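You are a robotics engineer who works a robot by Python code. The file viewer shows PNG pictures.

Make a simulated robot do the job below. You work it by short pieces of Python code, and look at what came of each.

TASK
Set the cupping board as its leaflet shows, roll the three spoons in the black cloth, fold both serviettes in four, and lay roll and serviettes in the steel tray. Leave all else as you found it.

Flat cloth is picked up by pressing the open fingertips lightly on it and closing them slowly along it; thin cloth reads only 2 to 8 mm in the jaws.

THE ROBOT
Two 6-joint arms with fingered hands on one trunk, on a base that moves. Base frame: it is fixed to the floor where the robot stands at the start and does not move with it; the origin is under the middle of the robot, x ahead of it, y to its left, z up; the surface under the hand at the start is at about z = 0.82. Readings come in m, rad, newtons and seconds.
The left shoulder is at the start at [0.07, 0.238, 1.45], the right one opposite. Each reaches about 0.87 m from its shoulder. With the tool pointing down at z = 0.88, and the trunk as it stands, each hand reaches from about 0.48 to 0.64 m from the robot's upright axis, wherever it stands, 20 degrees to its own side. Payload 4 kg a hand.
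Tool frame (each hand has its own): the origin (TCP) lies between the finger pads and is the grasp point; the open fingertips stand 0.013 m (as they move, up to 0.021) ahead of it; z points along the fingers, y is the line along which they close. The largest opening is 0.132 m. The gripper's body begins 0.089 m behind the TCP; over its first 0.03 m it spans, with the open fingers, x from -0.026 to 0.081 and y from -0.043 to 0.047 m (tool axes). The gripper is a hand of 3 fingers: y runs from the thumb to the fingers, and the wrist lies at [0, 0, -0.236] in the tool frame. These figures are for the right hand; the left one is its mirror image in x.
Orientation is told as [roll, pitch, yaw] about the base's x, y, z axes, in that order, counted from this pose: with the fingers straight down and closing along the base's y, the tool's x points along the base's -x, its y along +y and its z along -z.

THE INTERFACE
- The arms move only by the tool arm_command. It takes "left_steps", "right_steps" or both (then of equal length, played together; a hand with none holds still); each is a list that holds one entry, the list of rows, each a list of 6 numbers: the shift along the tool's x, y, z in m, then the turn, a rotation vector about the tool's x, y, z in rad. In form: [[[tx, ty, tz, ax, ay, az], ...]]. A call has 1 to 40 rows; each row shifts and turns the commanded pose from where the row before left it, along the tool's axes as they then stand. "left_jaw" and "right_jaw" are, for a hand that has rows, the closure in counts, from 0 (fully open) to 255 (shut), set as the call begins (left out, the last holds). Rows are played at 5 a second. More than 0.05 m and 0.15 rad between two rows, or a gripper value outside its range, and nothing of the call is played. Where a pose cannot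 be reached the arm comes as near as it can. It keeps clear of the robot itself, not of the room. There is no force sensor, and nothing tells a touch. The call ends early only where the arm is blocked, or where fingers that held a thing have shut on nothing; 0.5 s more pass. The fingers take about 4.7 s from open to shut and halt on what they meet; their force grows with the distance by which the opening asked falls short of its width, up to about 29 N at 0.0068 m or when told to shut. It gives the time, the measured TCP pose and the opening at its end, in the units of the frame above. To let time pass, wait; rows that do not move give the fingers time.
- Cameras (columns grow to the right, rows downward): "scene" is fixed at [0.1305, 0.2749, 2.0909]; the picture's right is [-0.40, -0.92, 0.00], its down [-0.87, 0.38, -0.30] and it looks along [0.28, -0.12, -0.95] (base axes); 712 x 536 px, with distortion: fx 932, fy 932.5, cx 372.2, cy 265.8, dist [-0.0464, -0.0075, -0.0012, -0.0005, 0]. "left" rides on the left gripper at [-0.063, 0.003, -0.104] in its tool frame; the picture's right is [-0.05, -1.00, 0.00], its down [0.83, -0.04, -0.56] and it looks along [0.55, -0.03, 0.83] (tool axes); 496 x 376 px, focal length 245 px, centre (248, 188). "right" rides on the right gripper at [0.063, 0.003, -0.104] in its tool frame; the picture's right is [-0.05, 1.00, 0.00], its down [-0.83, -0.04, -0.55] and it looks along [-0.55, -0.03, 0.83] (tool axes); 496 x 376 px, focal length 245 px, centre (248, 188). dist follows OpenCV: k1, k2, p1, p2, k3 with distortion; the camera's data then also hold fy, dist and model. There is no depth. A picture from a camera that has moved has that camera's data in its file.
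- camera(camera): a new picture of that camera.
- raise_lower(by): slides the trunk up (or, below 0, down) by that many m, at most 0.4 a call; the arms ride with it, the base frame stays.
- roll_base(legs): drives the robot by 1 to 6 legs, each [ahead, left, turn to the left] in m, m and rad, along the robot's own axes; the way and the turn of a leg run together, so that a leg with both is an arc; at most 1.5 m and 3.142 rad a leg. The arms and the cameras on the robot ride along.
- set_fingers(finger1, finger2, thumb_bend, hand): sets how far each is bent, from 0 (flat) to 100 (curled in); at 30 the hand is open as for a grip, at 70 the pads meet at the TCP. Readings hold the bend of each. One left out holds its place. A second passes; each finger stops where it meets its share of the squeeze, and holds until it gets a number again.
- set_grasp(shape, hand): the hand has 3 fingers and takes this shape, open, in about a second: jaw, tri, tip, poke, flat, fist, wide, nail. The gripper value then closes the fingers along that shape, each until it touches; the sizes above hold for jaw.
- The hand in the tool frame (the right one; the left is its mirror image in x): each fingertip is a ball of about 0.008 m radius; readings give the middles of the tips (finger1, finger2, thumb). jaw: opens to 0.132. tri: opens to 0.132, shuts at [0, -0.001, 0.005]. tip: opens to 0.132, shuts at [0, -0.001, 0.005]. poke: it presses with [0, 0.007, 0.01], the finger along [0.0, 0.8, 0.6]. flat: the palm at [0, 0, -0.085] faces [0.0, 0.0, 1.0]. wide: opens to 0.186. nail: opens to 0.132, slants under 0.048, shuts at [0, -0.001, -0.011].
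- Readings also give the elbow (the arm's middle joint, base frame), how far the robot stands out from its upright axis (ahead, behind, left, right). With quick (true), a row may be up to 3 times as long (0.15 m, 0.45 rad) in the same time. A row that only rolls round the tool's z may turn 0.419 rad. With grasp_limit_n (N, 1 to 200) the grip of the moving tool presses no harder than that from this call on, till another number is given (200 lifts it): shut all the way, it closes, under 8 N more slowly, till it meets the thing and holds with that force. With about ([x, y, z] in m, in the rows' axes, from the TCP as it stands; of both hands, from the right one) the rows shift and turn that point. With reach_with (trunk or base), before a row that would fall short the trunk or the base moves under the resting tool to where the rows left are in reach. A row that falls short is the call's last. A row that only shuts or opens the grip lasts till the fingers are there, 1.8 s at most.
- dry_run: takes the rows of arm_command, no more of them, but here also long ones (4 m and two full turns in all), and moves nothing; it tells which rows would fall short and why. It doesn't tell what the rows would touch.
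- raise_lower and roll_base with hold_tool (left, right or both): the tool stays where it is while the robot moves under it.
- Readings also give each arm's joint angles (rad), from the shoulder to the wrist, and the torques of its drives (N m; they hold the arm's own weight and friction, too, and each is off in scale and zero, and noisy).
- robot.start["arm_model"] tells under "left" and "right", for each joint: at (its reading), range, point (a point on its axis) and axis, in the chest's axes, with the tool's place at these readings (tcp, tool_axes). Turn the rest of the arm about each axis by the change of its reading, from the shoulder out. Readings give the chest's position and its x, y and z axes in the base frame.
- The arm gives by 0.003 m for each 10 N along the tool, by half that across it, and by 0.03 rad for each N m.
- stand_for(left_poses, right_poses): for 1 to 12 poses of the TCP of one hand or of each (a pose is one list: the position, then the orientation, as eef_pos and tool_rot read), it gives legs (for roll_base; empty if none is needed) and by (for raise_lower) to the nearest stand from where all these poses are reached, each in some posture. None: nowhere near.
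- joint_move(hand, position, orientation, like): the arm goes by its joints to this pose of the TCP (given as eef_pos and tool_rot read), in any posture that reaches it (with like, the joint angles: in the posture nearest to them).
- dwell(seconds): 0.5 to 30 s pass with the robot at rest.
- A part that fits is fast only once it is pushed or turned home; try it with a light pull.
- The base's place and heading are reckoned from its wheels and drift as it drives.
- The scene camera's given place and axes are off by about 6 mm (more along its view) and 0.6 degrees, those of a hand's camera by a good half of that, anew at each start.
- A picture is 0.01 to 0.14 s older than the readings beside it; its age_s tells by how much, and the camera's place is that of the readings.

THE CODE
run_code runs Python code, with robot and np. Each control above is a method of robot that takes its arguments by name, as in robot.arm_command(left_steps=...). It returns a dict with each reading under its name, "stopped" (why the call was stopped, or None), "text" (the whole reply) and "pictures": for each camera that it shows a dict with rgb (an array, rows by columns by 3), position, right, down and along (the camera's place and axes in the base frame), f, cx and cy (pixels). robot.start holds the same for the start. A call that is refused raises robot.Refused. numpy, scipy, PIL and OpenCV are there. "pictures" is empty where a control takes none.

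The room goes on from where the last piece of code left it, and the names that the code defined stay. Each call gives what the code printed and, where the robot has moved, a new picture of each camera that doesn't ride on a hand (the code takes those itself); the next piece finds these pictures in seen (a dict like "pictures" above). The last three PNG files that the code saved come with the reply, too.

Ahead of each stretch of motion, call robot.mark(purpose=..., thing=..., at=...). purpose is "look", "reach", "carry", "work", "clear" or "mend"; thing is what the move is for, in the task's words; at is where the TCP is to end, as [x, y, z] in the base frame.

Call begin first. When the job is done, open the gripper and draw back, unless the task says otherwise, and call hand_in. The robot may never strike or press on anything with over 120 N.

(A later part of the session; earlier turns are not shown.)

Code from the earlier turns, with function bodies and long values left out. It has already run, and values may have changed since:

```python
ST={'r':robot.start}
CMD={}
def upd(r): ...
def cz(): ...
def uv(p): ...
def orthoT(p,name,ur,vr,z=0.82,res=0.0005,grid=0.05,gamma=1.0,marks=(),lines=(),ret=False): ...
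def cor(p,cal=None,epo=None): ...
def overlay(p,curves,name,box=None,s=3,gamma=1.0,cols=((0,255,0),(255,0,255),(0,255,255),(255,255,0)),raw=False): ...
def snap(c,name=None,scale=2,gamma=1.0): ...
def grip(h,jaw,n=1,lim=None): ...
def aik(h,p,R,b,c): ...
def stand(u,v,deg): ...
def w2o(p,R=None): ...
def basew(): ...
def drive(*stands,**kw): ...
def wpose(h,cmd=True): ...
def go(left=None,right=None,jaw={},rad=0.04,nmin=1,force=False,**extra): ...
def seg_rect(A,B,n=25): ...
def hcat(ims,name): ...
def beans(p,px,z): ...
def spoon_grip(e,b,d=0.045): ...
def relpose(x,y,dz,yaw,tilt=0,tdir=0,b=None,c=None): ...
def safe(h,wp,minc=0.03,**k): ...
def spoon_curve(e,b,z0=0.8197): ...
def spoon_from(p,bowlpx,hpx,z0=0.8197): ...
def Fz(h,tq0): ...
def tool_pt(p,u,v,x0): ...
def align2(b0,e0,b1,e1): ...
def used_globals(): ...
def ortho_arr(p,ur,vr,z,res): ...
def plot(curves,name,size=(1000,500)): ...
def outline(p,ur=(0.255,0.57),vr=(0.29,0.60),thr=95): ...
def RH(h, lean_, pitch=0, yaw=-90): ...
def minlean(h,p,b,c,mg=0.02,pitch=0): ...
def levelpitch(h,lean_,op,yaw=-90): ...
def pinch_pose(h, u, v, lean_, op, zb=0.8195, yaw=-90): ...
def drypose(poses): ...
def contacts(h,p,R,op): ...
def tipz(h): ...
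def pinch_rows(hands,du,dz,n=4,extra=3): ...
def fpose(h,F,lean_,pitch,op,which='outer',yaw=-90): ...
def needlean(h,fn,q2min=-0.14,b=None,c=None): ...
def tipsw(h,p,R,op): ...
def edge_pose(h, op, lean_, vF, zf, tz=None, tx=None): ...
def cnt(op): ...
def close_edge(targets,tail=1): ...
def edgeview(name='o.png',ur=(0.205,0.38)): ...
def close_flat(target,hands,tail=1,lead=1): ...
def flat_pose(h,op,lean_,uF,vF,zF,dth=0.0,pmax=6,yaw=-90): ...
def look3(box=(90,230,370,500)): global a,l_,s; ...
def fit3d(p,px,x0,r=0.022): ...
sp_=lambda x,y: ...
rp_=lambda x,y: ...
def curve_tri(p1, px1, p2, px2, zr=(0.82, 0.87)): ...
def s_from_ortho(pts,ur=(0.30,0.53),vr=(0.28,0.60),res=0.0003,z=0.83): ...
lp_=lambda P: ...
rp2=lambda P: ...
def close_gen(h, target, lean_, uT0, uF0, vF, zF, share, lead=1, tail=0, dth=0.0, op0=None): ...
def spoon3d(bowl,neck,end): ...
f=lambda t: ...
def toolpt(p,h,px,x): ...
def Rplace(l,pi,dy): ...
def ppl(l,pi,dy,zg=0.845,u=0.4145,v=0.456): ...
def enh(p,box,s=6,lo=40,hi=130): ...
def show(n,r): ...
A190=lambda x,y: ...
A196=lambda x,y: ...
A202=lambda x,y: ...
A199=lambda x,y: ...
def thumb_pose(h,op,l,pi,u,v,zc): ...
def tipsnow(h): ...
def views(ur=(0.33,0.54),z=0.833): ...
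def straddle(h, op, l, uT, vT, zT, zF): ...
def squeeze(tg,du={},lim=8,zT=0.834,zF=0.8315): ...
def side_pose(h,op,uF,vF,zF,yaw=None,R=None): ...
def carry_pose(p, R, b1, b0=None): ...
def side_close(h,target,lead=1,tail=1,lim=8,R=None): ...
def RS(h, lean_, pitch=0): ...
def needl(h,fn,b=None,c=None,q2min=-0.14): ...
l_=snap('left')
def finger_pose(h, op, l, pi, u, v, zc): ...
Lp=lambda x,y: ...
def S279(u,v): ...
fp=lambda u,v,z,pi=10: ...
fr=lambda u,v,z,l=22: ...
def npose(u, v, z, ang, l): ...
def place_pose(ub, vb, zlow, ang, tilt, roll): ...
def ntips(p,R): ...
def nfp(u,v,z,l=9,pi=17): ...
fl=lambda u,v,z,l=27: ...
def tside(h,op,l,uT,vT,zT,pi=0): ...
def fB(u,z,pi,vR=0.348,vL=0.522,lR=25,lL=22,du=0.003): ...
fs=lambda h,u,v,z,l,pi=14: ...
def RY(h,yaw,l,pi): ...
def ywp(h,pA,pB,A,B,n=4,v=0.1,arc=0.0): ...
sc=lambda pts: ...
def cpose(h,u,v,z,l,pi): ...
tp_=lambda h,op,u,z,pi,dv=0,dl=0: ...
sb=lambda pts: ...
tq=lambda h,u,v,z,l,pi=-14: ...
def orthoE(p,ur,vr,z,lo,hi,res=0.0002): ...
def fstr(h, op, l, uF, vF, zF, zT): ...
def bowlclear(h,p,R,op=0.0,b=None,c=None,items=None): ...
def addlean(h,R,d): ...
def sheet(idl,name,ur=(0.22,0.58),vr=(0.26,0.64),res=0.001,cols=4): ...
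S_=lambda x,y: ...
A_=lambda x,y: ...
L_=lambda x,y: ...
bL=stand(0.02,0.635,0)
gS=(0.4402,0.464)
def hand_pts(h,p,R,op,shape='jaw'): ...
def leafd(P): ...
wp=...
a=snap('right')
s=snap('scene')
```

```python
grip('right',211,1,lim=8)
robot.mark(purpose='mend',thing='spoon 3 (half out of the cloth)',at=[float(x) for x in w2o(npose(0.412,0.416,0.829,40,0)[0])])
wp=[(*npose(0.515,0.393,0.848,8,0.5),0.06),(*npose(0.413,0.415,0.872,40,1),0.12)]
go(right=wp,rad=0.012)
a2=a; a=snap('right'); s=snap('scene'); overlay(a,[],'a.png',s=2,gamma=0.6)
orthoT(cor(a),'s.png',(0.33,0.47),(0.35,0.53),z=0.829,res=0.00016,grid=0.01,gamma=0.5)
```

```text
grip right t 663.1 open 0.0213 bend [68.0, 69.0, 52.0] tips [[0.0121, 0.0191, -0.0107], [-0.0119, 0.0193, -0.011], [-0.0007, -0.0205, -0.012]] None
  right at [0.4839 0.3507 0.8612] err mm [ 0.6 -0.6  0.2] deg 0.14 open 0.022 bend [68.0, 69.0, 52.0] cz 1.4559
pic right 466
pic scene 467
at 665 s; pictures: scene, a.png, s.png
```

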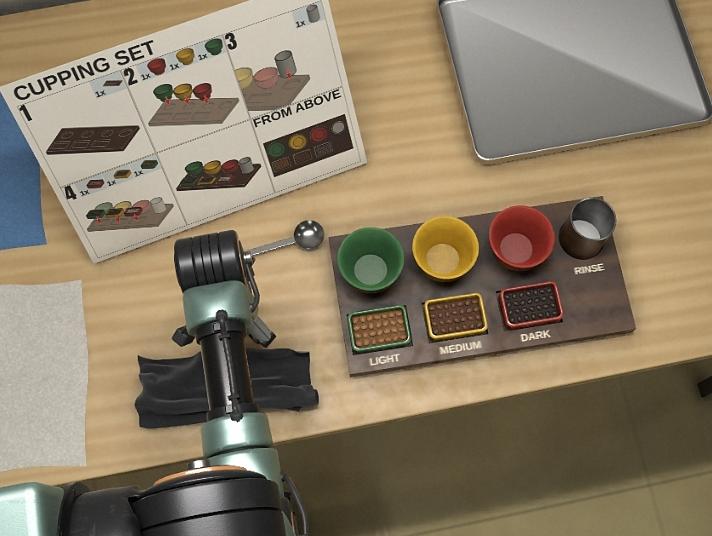

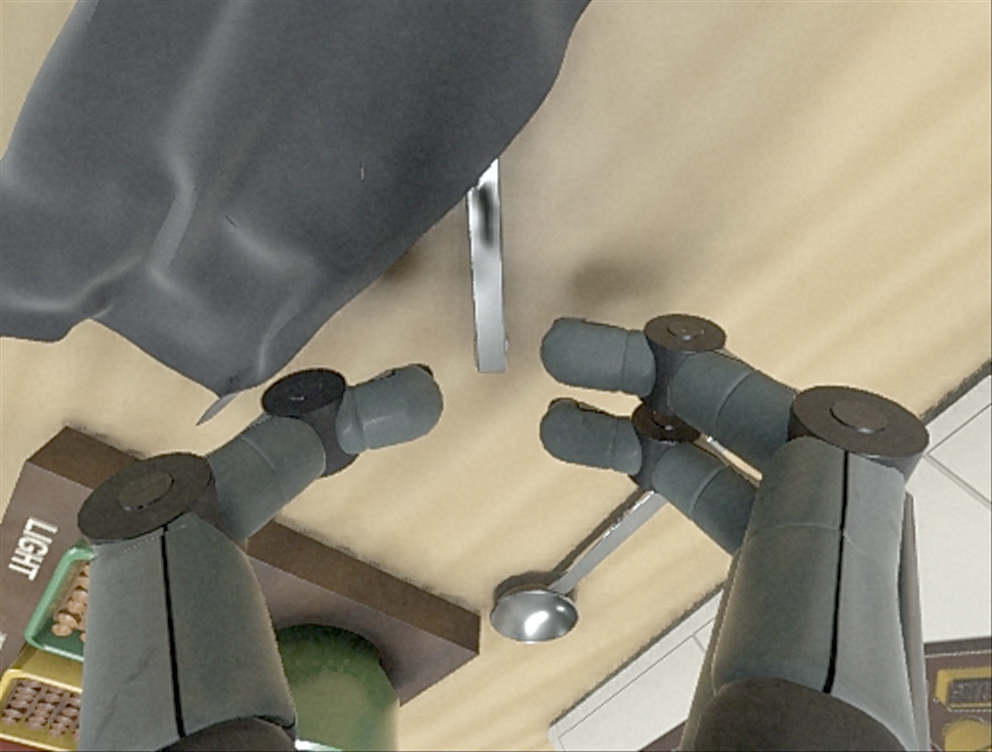

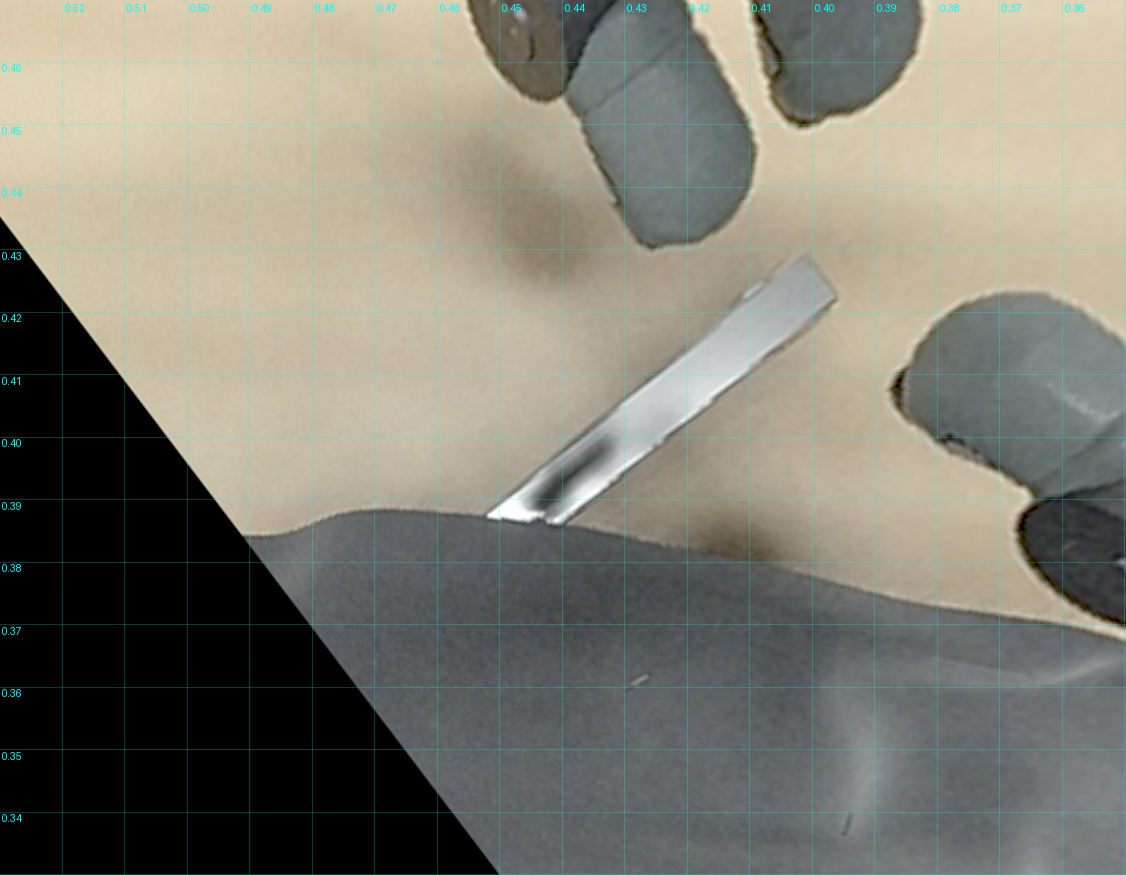

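```python
g3_=np.array([0.4112,0.4162]); d3=np.array([0.638,-0.770])
go(right=[(*npose(*g3_,0.842,39.6,0),0.07),(*npose(*g3_,0.8278,39.6,-0.5),0.025)],rad=0.005)
grip('right',255,1,lim=7)
a=snap('right'); i1=overlay(a,[],None,s=1.5,gamma=0.6)
if ST['r']['right_opening']>0.004:
    go(right=[(*npose(*(g3_+0.008*d3),0.833,39.6,-2.5),0.03),(*npose(*(g3_+0.055*d3),0.836,39.6,-4),0.04)],rad=0.005)
a=snap('right'); s=snap('scene'); hcat([i1,overlay(a,[],None,s=1.5,gamma=0.6)],'a.png'); overlay(s,[],'s.png',box=(90,200,370,450),s=3.5,gamma=0.6)
```

```text
right at [0.4828 0.3524 0.8172] err mm [ 0.9 -0.1  0.4] deg 0.21 open 0.022 bend [69.0, 69.0, 52.0] cz 1.456
 grip right t 668.0 open 0.0068 bend [74.0, 73.0, 89.0] tips [[0.0123, 0.0096, -0.0116], [-0.0128, 0.0106, -0.0108], [0.0001, -0.0131, -0.0131]] None
pic right 468
  right at [0.5106 0.3038 0.8247] err mm [ 0.7 -0.6 -0.3] deg 0.01 open 0.0064 bend [73.0, 73.0, 89.0] cz 1.4559
pic right 469
pic scene 470
at 670 s; pictures: scene, a.png, s.png
```

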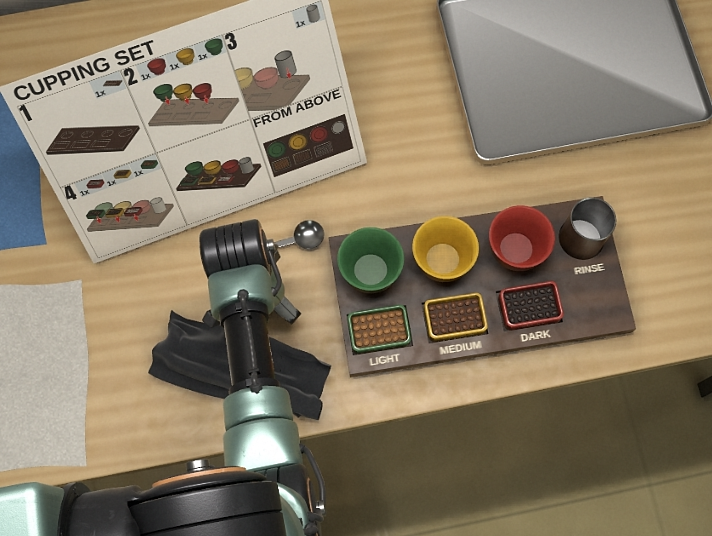

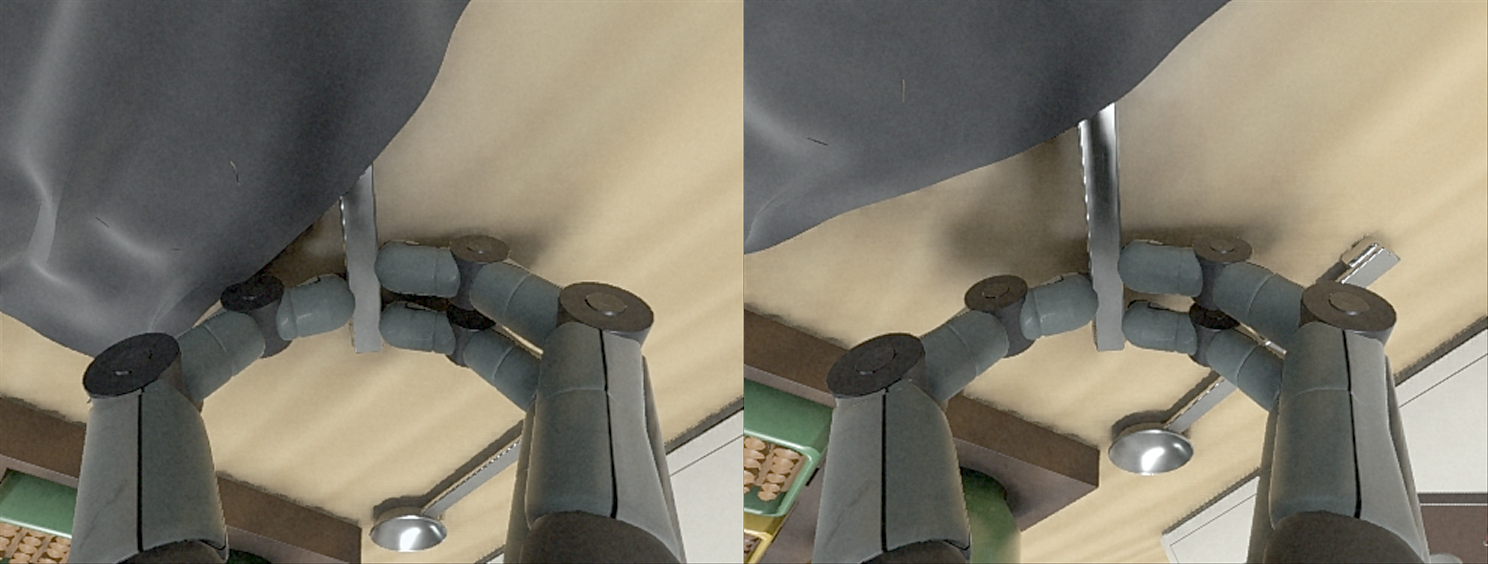

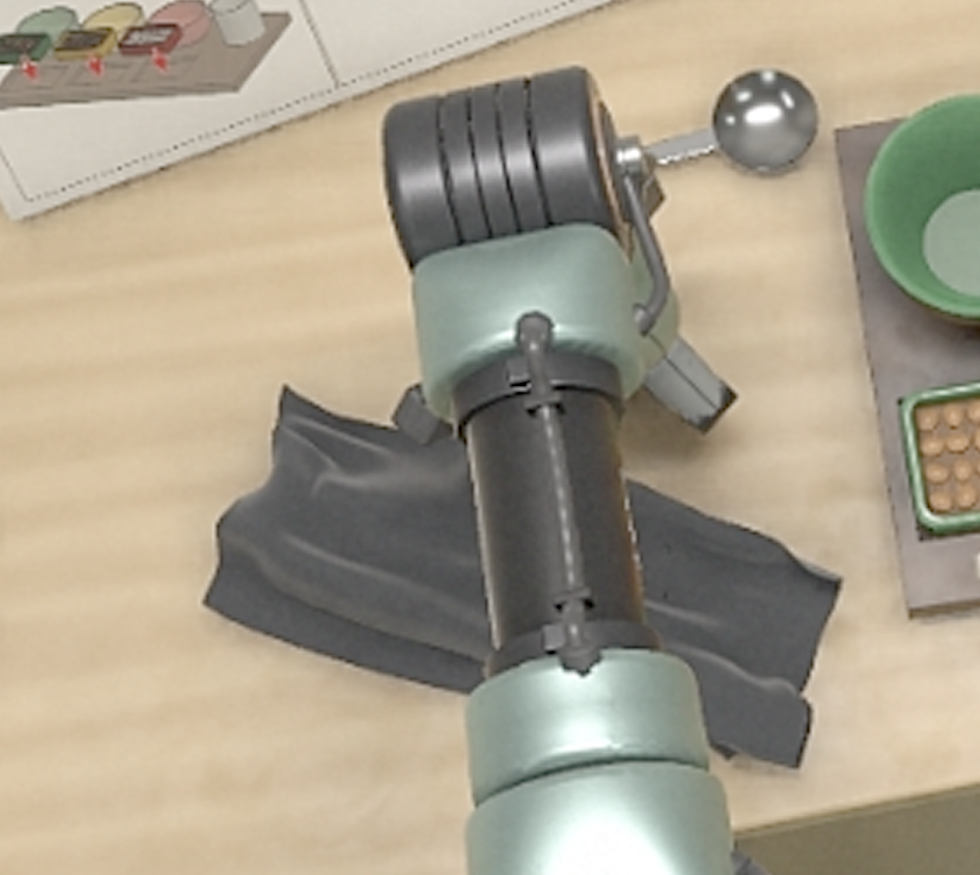

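```python
orthoT(cor(s),'s.png',(0.24,0.47),(0.27,0.58),z=0.825,res=0.00025,grid=0.01,gamma=0.5)
pR,RRs=wpose('right'); print(uv(pR))
for vb in (0.55,0.54,0.53):
  for ub in (0.02,-0.02):
    b_=stand(ub,vb,0)
    print(vb,ub,aik('right',pR,RRs,b_,cz()).round(2),[needl('left',lambda l:finger_pose('left',0.04,l,10,u_,v_,z_),b=b_) for u_,v_,z_ in ((0.385,0.512,0.83),(0.385,0.512,0.87),(0.35,0.55,0.83))])
```

```text
[0.4468 0.3733]
0.55 0.02 [ 0.03 -0.18  0.    1.37 -0.24 -1.36 -0.64] [61.5, 64.5, 51.0]
0.55 -0.02 [ 0.17 -0.16  0.    1.21 -0.22 -1.34 -0.62] [59.5, 62.5, 49.5]
0.54 0.02 [ 0.03 -0.2   0.    1.36 -0.26 -1.36 -0.64] [58.0, 61.0, 48.0]
0.54 -0.02 [ 0.17 -0.18  0.    1.2  -0.24 -1.33 -0.61] [56.5, 59.0, 46.5]
0.53 0.02 [ 0.04 -0.23  0.    1.35 -0.29 -1.35 -0.63] [55.0, 58.0, 45.5]
0.53 -0.02 [ 0.17 -0.2   0.    1.19 -0.26 -1.33 -0.6 ] [53.5, 56.0, 44.0]
at 670 s; pictures: s.png
```

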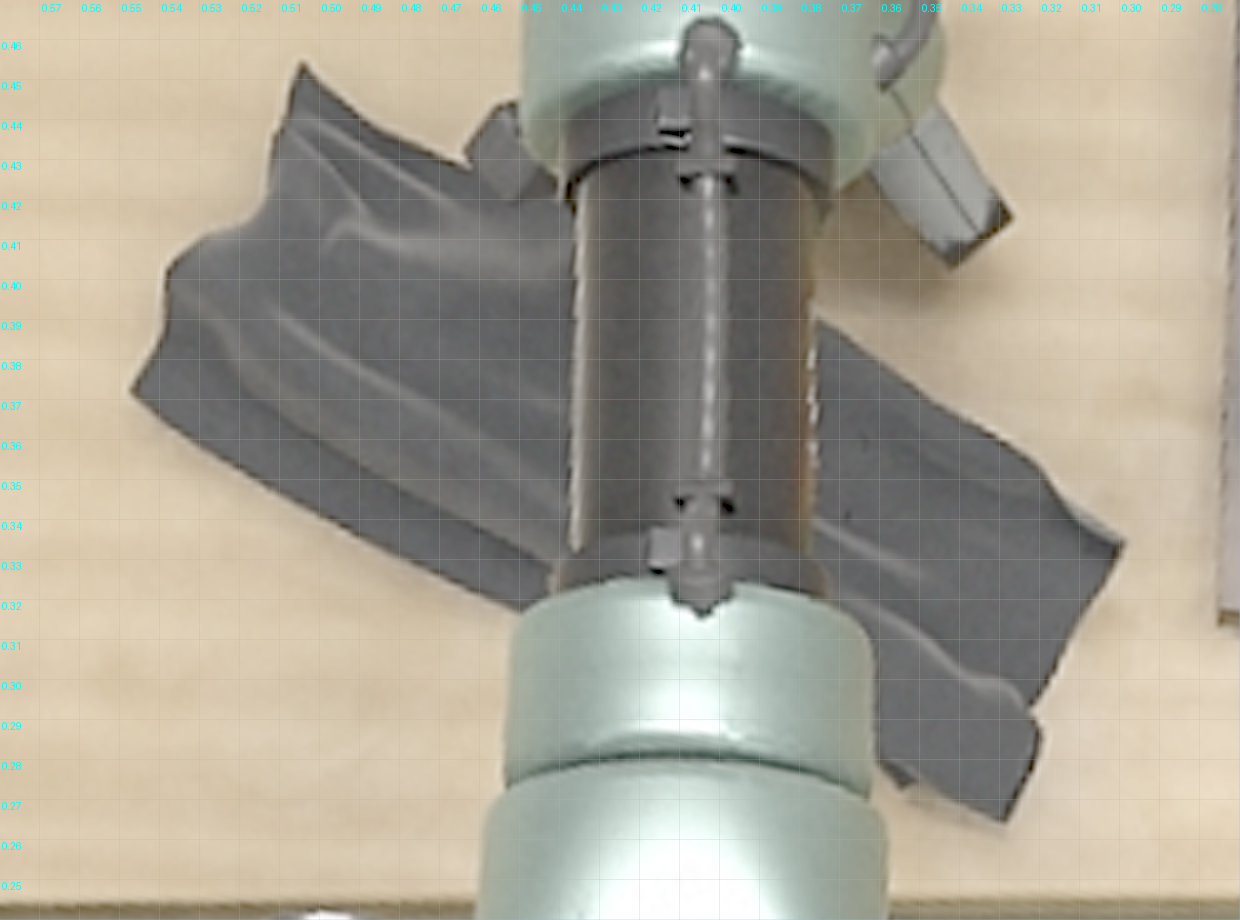

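```python
b_=stand(-0.02,0.562,0)
print(aik('right',pR,RRs,b_,cz()).round(2))
fL=lambda u,v,z,l,pi=9:finger_pose('left',0.04,l,pi,u,v,z)
print([needl('left',lambda l:fL(u_,v_,z_,l),b=b_) for u_,v_,z_ in ((0.40,0.518,0.829),(0.40,0.525,0.86),(0.39,0.60,0.90),(0.355,0.55,0.829))])
P_=hand_pts('left',*fL(0.40,0.518,0.829,63),0.04); print(np.sort(P_[:,2])[:8].round(3))
for g_ in (0.055,0.085,0.11): print(aik('right',*npose(*(g3_+g_*d3),0.84,39.6,-4),b_,cz()).round(2))
```

```text
[ 0.16 -0.13  0.    1.21 -0.19 -1.34 -0.63]
[60.5, 61.0, 41.0, 53.0]
[0.829 0.831 0.833 0.835 0.835 0.839 0.843 0.848]
[ 0.16 -0.14  0.    1.23 -0.2  -1.36 -0.63]
[ 0.22 -0.08  0.    1.16 -0.14 -1.34 -0.65]
[ 0.28 -0.04  0.    1.08 -0.1  -1.33 -0.66]
at 670 s; pictures: none, as the robot has not moved
```

```python
robot.mark(purpose='mend',thing='black cloth (hold it while spoon 3 is drawn out)',at=[float(x) for x in w2o(fL(0.40,0.518,0.829,61)[0])])
drive(b_,hold_tool='right')
wp=[(*fL(0.39,0.64,0.91,42),0.15),(*fL(0.398,0.545,0.872,61),0.12),(*fL(0.40,0.519,0.856,62),0.08)]
safe('left',wp,op=0.04,rad=0.03)
go(left=wp,rad=0.03)
look3(); print(tipsnow('left'),tipsnow('right'))
```

```text
legs [[-0.04  -0.075 -0.007]] stopped None now [-0.0217  0.5615] deg -0.0 ep 27 t 672.6
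left rows 12 margin 0.04 leaflet (0.1, 'f1', [0.374, 0.518])
  left at [0.4614 0.4575 0.8734] err mm [-0.7 -1.3  0.2] deg 0.22 open 0.0405 bend [58.0, 58.0, 58.0] cz 1.4559
pic right 471
pic left 472
pic scene 473
[(np.float64(0.4035), np.float64(0.508), np.float64(0.877)), (np.float64(0.4002), np.float64(0.5195), np.float64(0.8557)), (np.float64(0.3457), np.float64(0.5142), np.float64(0.8766))] [(np.float64(0.4467), np.float64(0.3899), np.float64(0.8356)), (np.float64(0.4628), np.float64(0.3713), np.float64(0.8371)), (np.float64(0.437), np.float64(0.3659), np.float64(0.8371))]
at 675 s; pictures: scene, a.png, s.png
```

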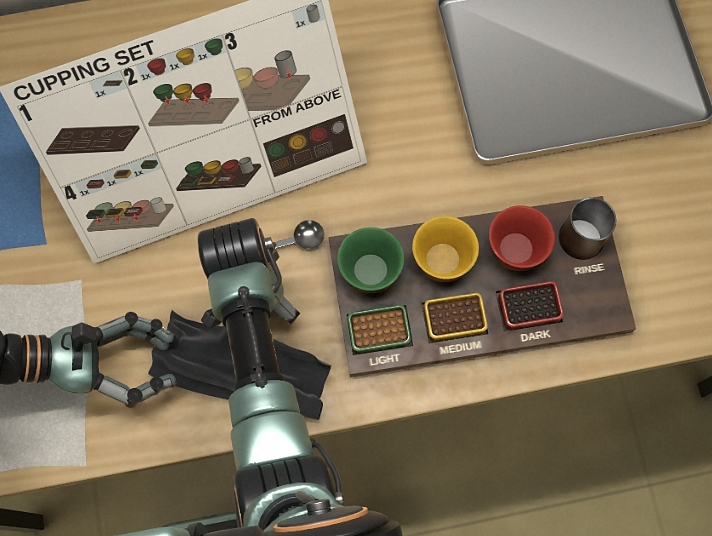

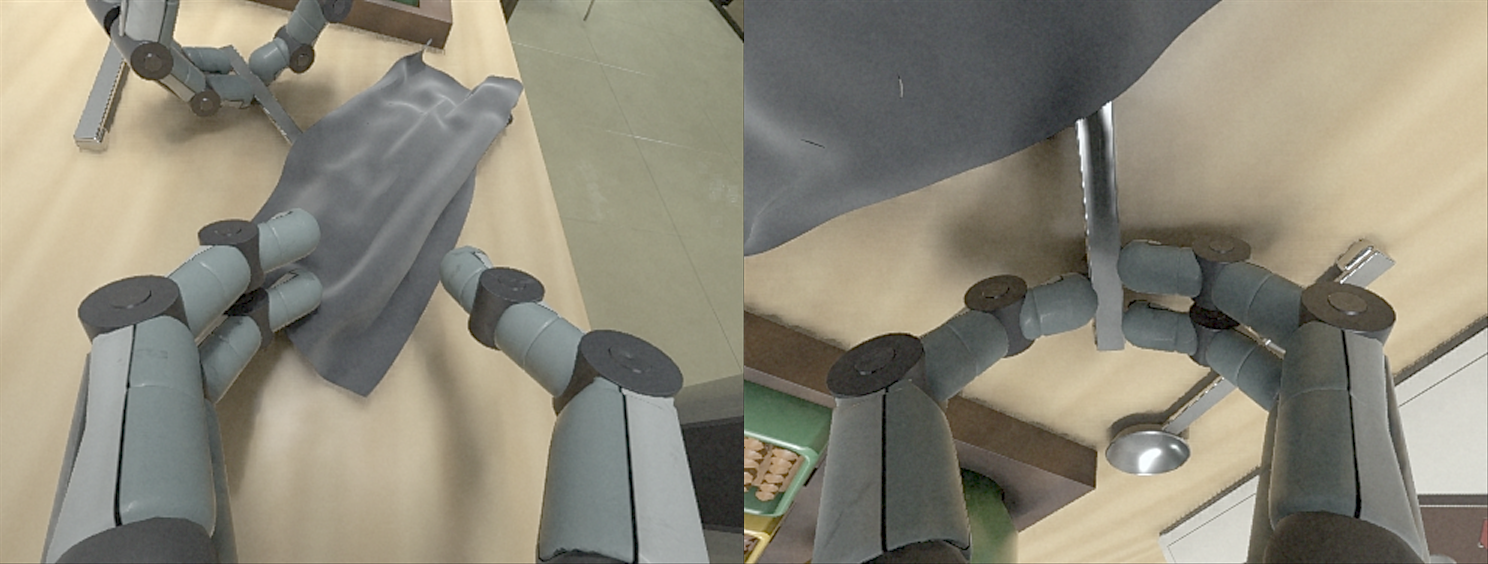

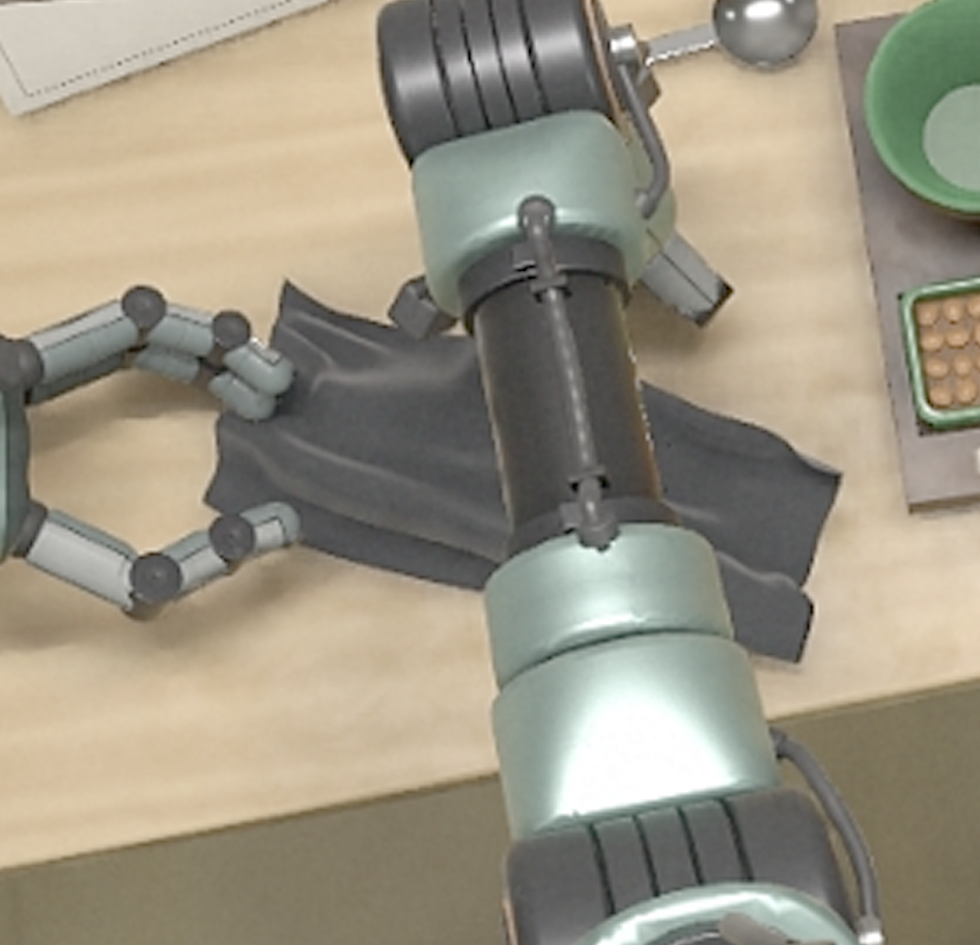

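```python
go(left=[(*fL(0.400,0.517,0.8295,62),0.03)])
print(tipsnow('left'), uv(wpose('left',False)[0]), wpose('left',False)[0][2]-wpose('left')[0][2])
robot.mark(purpose='mend',thing='spoon 3 (draw it out of the cloth)',at=[float(x) for x in w2o(npose(*(g3_+0.085*d3),0.841,39.6,-5)[0])])
go(left=[(*fL(0.385,0.531,0.8295,61),0.025)],right=[(*npose(*(g3_+0.085*d3),0.841,39.6,-5),0.03)])
look3()
```

```text
left at [0.4613 0.4567 0.8471] err mm [-0.5 -0.1  0.4] deg 0.25 open 0.0405 bend [58.0, 58.0, 58.0] cz 1.4559
[(np.float64(0.4035), np.float64(0.506), np.float64(0.8505)), (np.float64(0.4002), np.float64(0.5175), np.float64(0.8292)), (np.float64(0.3457), np.float64(0.5122), np.float64(0.8501))] [0.3739 0.5156] 0.00043645252097090914
  left at [0.4481 0.4725 0.8466] err mm [-1.1 -0.4 -0. ] deg 0.13 open 0.0405 bend [58.0, 58.0, 58.0] cz 1.4559
  right at [0.5256 0.2783 0.8305] err mm [ 0.5 -0.   0.5] deg 0.28 open 0.0059 bend [74.0, 74.0, 57.0] cz 1.4559
pic right 474
pic left 475
pic scene 476
at 678 s; pictures: scene, a.png, s.png
```

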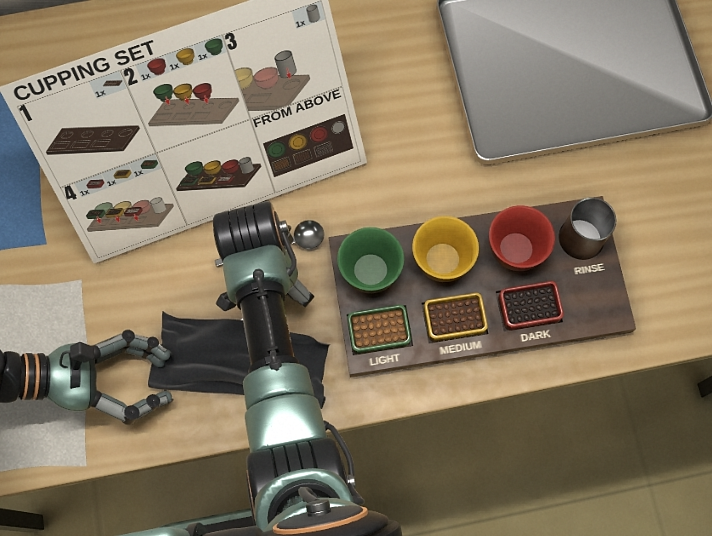

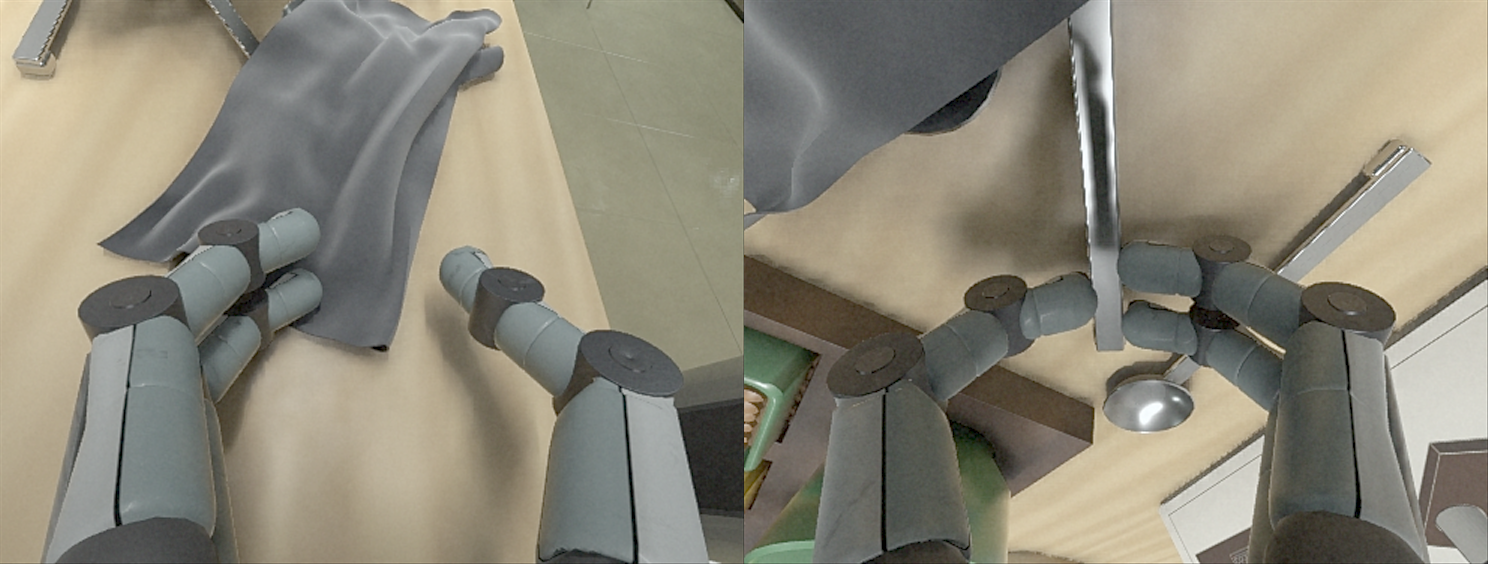

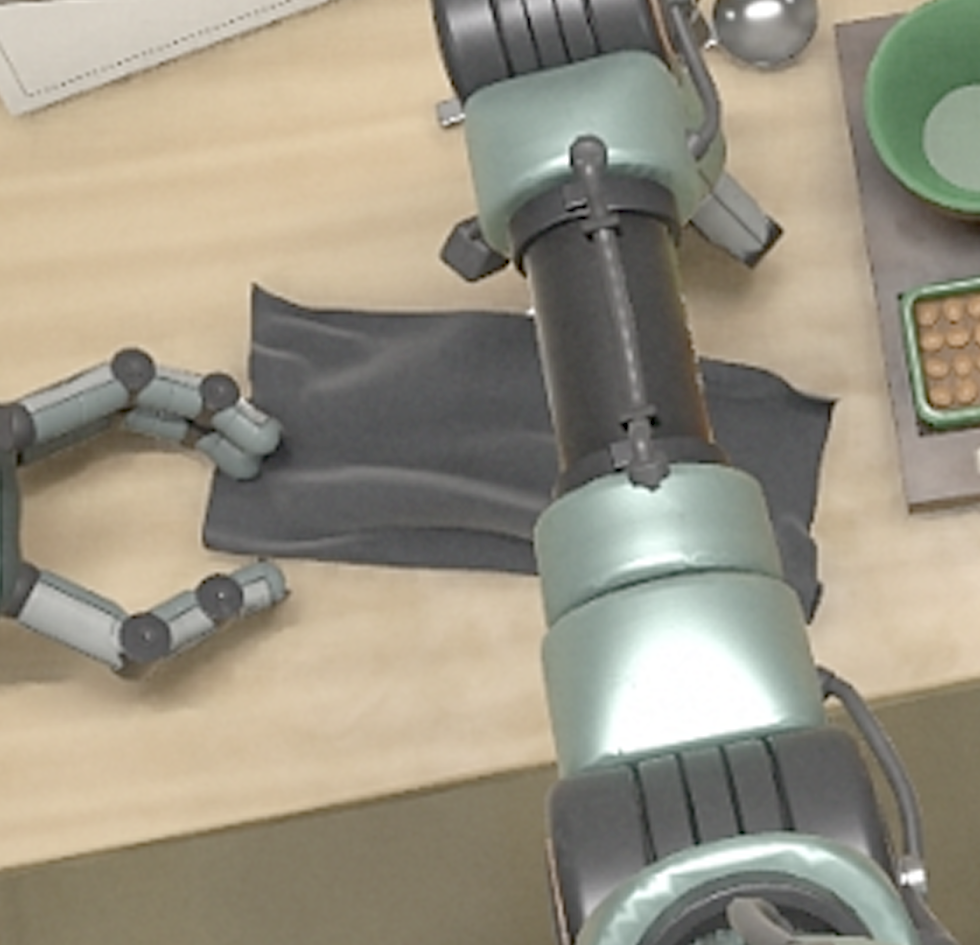

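```python
go(left=[(*fL(0.362,0.548,0.8295,57),0.025)],right=[(*npose(0.474,0.340,0.843,22,-5),0.02)],nmin=7)
look3(); overlay(l_,[],'b.png',s=2.2,gamma=0.55)
```

```text
left at [0.4288 0.4923 0.8468] err mm [-0.4 -0.2  0.3] deg 0.36 open 0.0403 bend [58.0, 58.0, 58.0] cz 1.4559
  right at [0.5319 0.2663 0.833 ] err mm [0.4 0.1 1. ] deg 0.23 open 0.0059 bend [74.0, 74.0, 57.0] cz 1.4559
pic right 477
pic left 478
pic scene 479
at 680 s; pictures: scene, a.png, s.png, b.png
```

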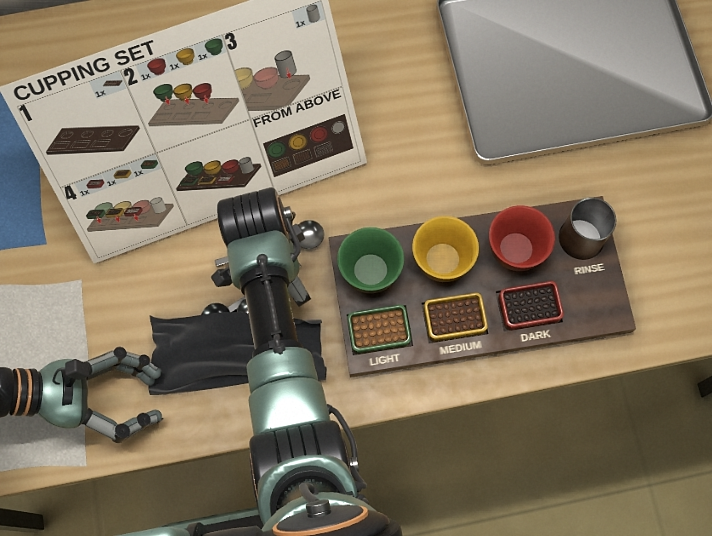

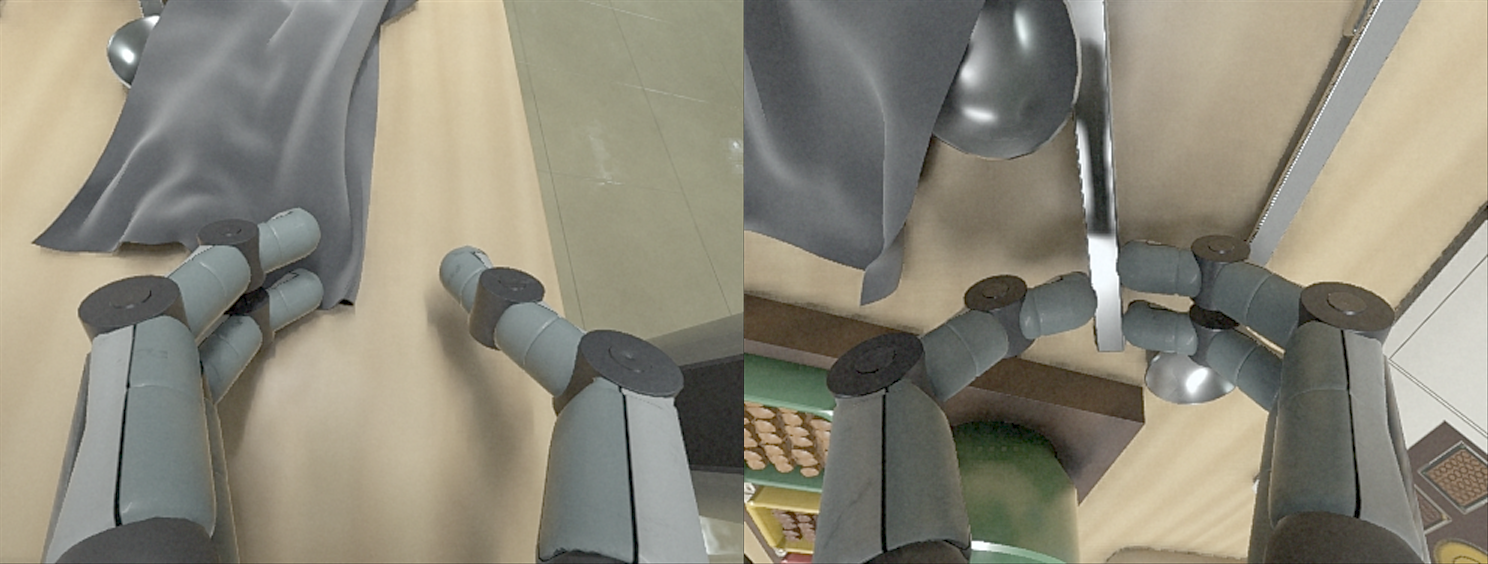

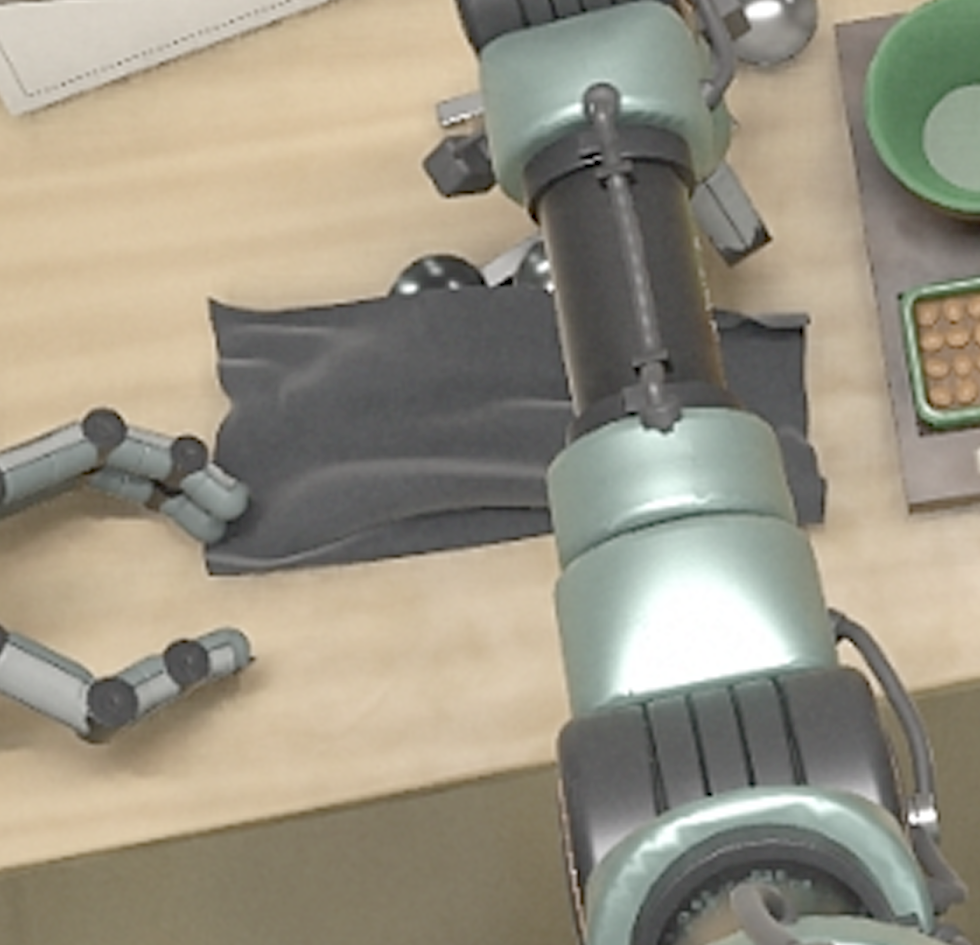

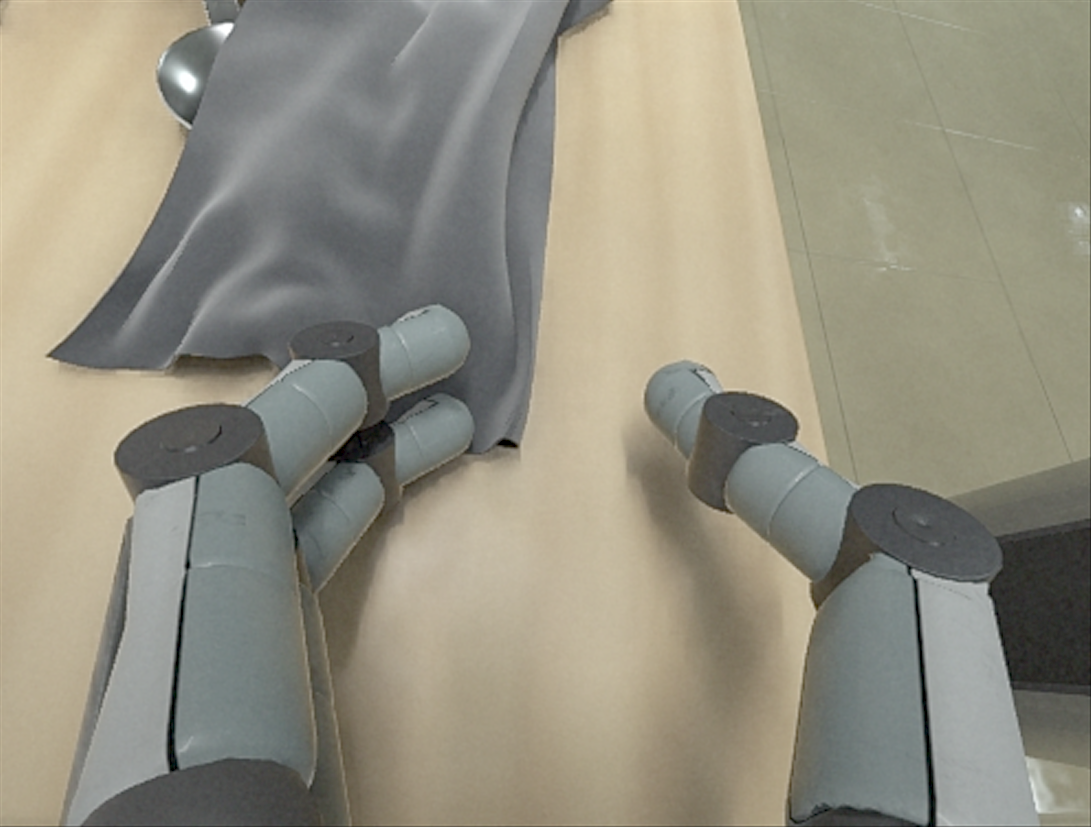

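```python
go(left=[(*fL(0.366,0.545,0.842,58),0.04),(*fL(0.376,0.530,0.840,60),0.04),(*fL(0.376,0.529,0.8268,60),0.025)],rad=0.005)
print(tipsnow('left'), wpose('left',False)[0][2]-wpose('left')[0][2])
go(right=[(*npose(0.481,0.343,0.844,4,-5),0.02)],nmin=7)
look3(); overlay(l_,[],'b.png',s=2.2,gamma=0.55)
```

```text
left at [0.4398 0.471  0.8455] err mm [-0.2 -1.2  1.6] deg 0.20 open 0.0398 bend [58.0, 59.0, 58.0] cz 1.456
[(np.float64(0.3795), np.float64(0.5173), np.float64(0.8474)), (np.float64(0.3741), np.float64(0.5296), np.float64(0.8275)), (np.float64(0.3216), np.float64(0.5238), np.float64(0.8472))] 0.001586255799660763
  right at [0.5384 0.2685 0.8338] err mm [-0.2  0.5  0.8] deg 0.19 open 0.0044 bend [74.0, 74.0, 90.0] cz 1.4559
pic right 480
pic left 481
pic scene 482
at 684 s; pictures: scene, a.png, s.png, b.png
```

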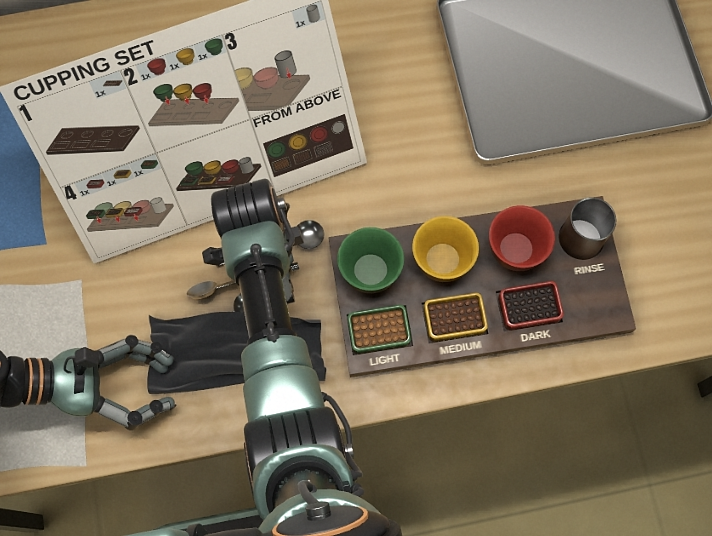

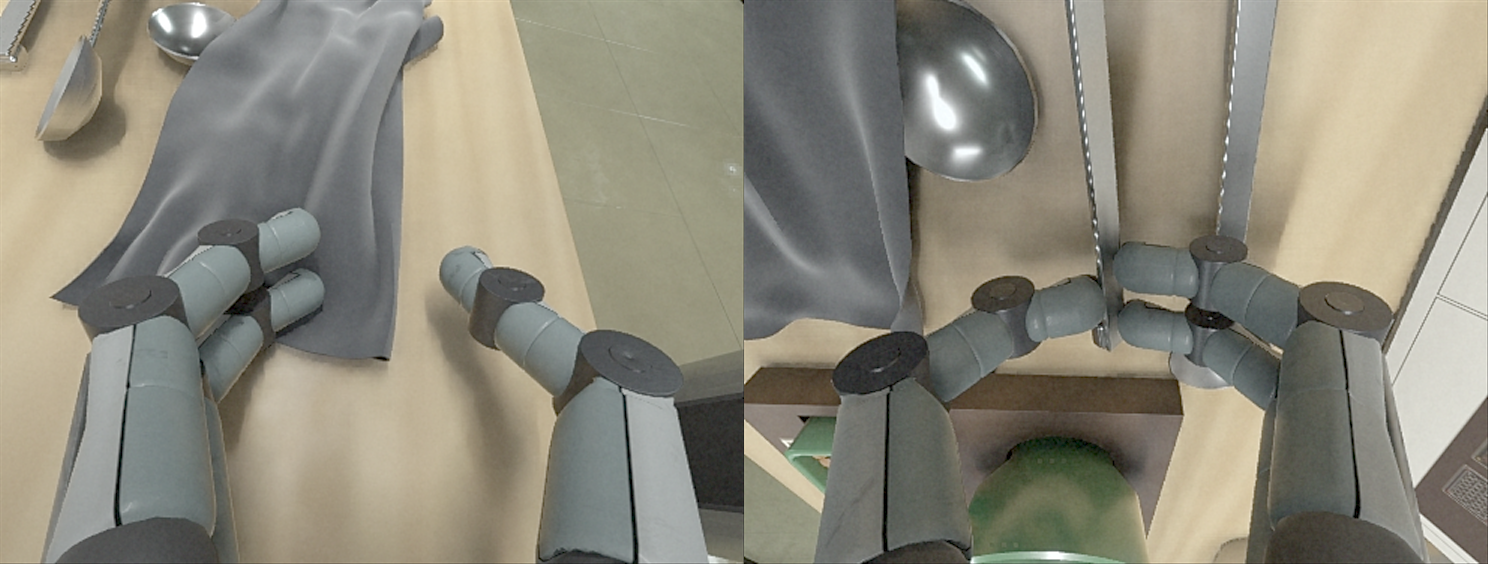

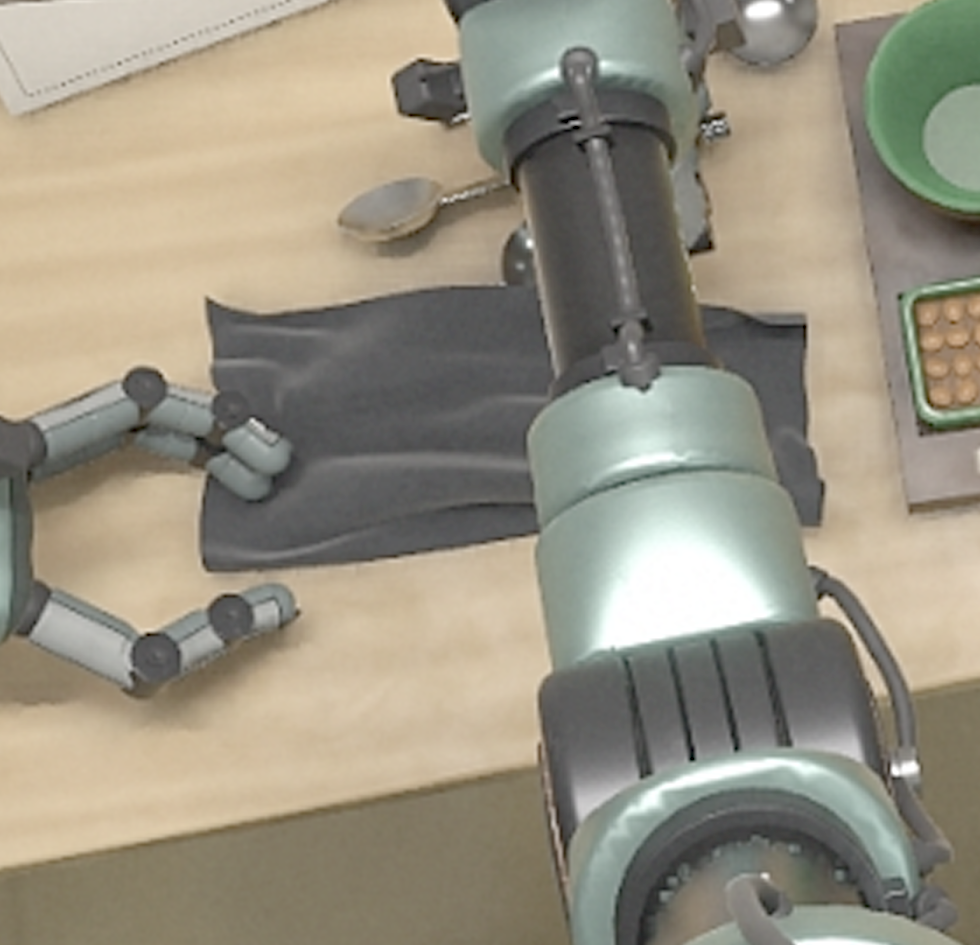

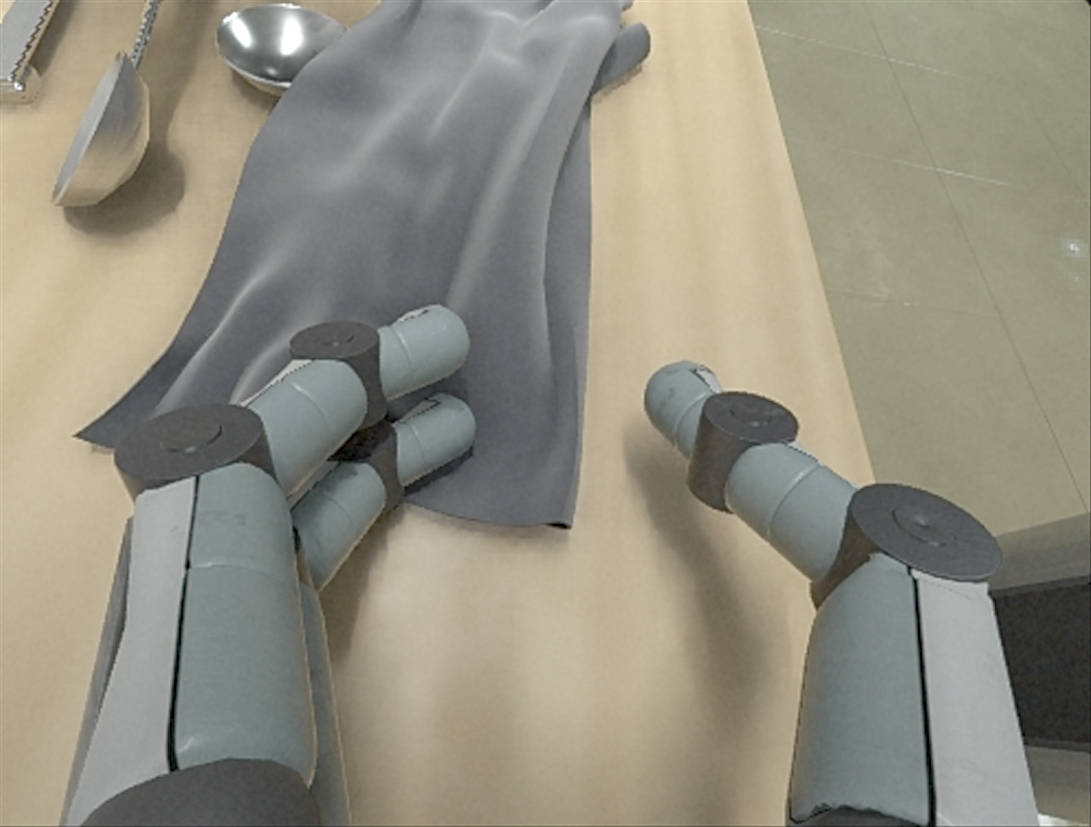

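```python
wp=[(*npose(0.492,0.375,0.842,0,-1),0.05),(*npose(0.495,0.402,0.839,-1,1),0.05),(*npose(0.495,0.403,0.8355,-1,2),0.02)]
print([round(leafd(hand_pts('right',*w[:2],0.024,'nail'))-0.011,3) for w in wp], aik('right',*wp[-1][:2],basew(),cz()).round(2))
robot.mark(purpose='mend',thing='spoon 3 (set aside)',at=[float(x) for x in w2o(wp[-1][0])])
go(right=wp,left=[(*fL(0.335,0.533,0.8268,60),0.025)],rad=0.008)
i1=overlay(snap('left'),[],None,s=1.5,gamma=0.55)
grip('right',211,1,lim=8)
look3(); i1.save('b.png')
```

```text
[np.float64(0.044), np.float64(0.036), np.float64(0.034)] [ 0.4  -0.13  0.    0.88 -0.09 -1.29  0.09]
  left at [0.4015 0.4812 0.8456] err mm [ 1.3 -1.6  1.7] deg 0.41 open 0.0392 bend [58.0, 59.0, 58.0] cz 1.456
  right at [0.5627 0.3262 0.8255] err mm [ 0.3 -0.   1. ] deg 0.16 open 0.004 bend [74.0, 74.0, 89.0] cz 1.456
pic left 483
 grip right t 688.0 open 0.0224 bend [69.0, 69.0, 52.0] tips [[0.0117, 0.0189, -0.0108], [-0.0124, 0.0188, -0.0104], [0.0004, -0.0216, -0.0111]] None
pic right 484
pic left 485
pic scene 486
at 688 s; pictures: scene, a.png, s.png, b.png
```

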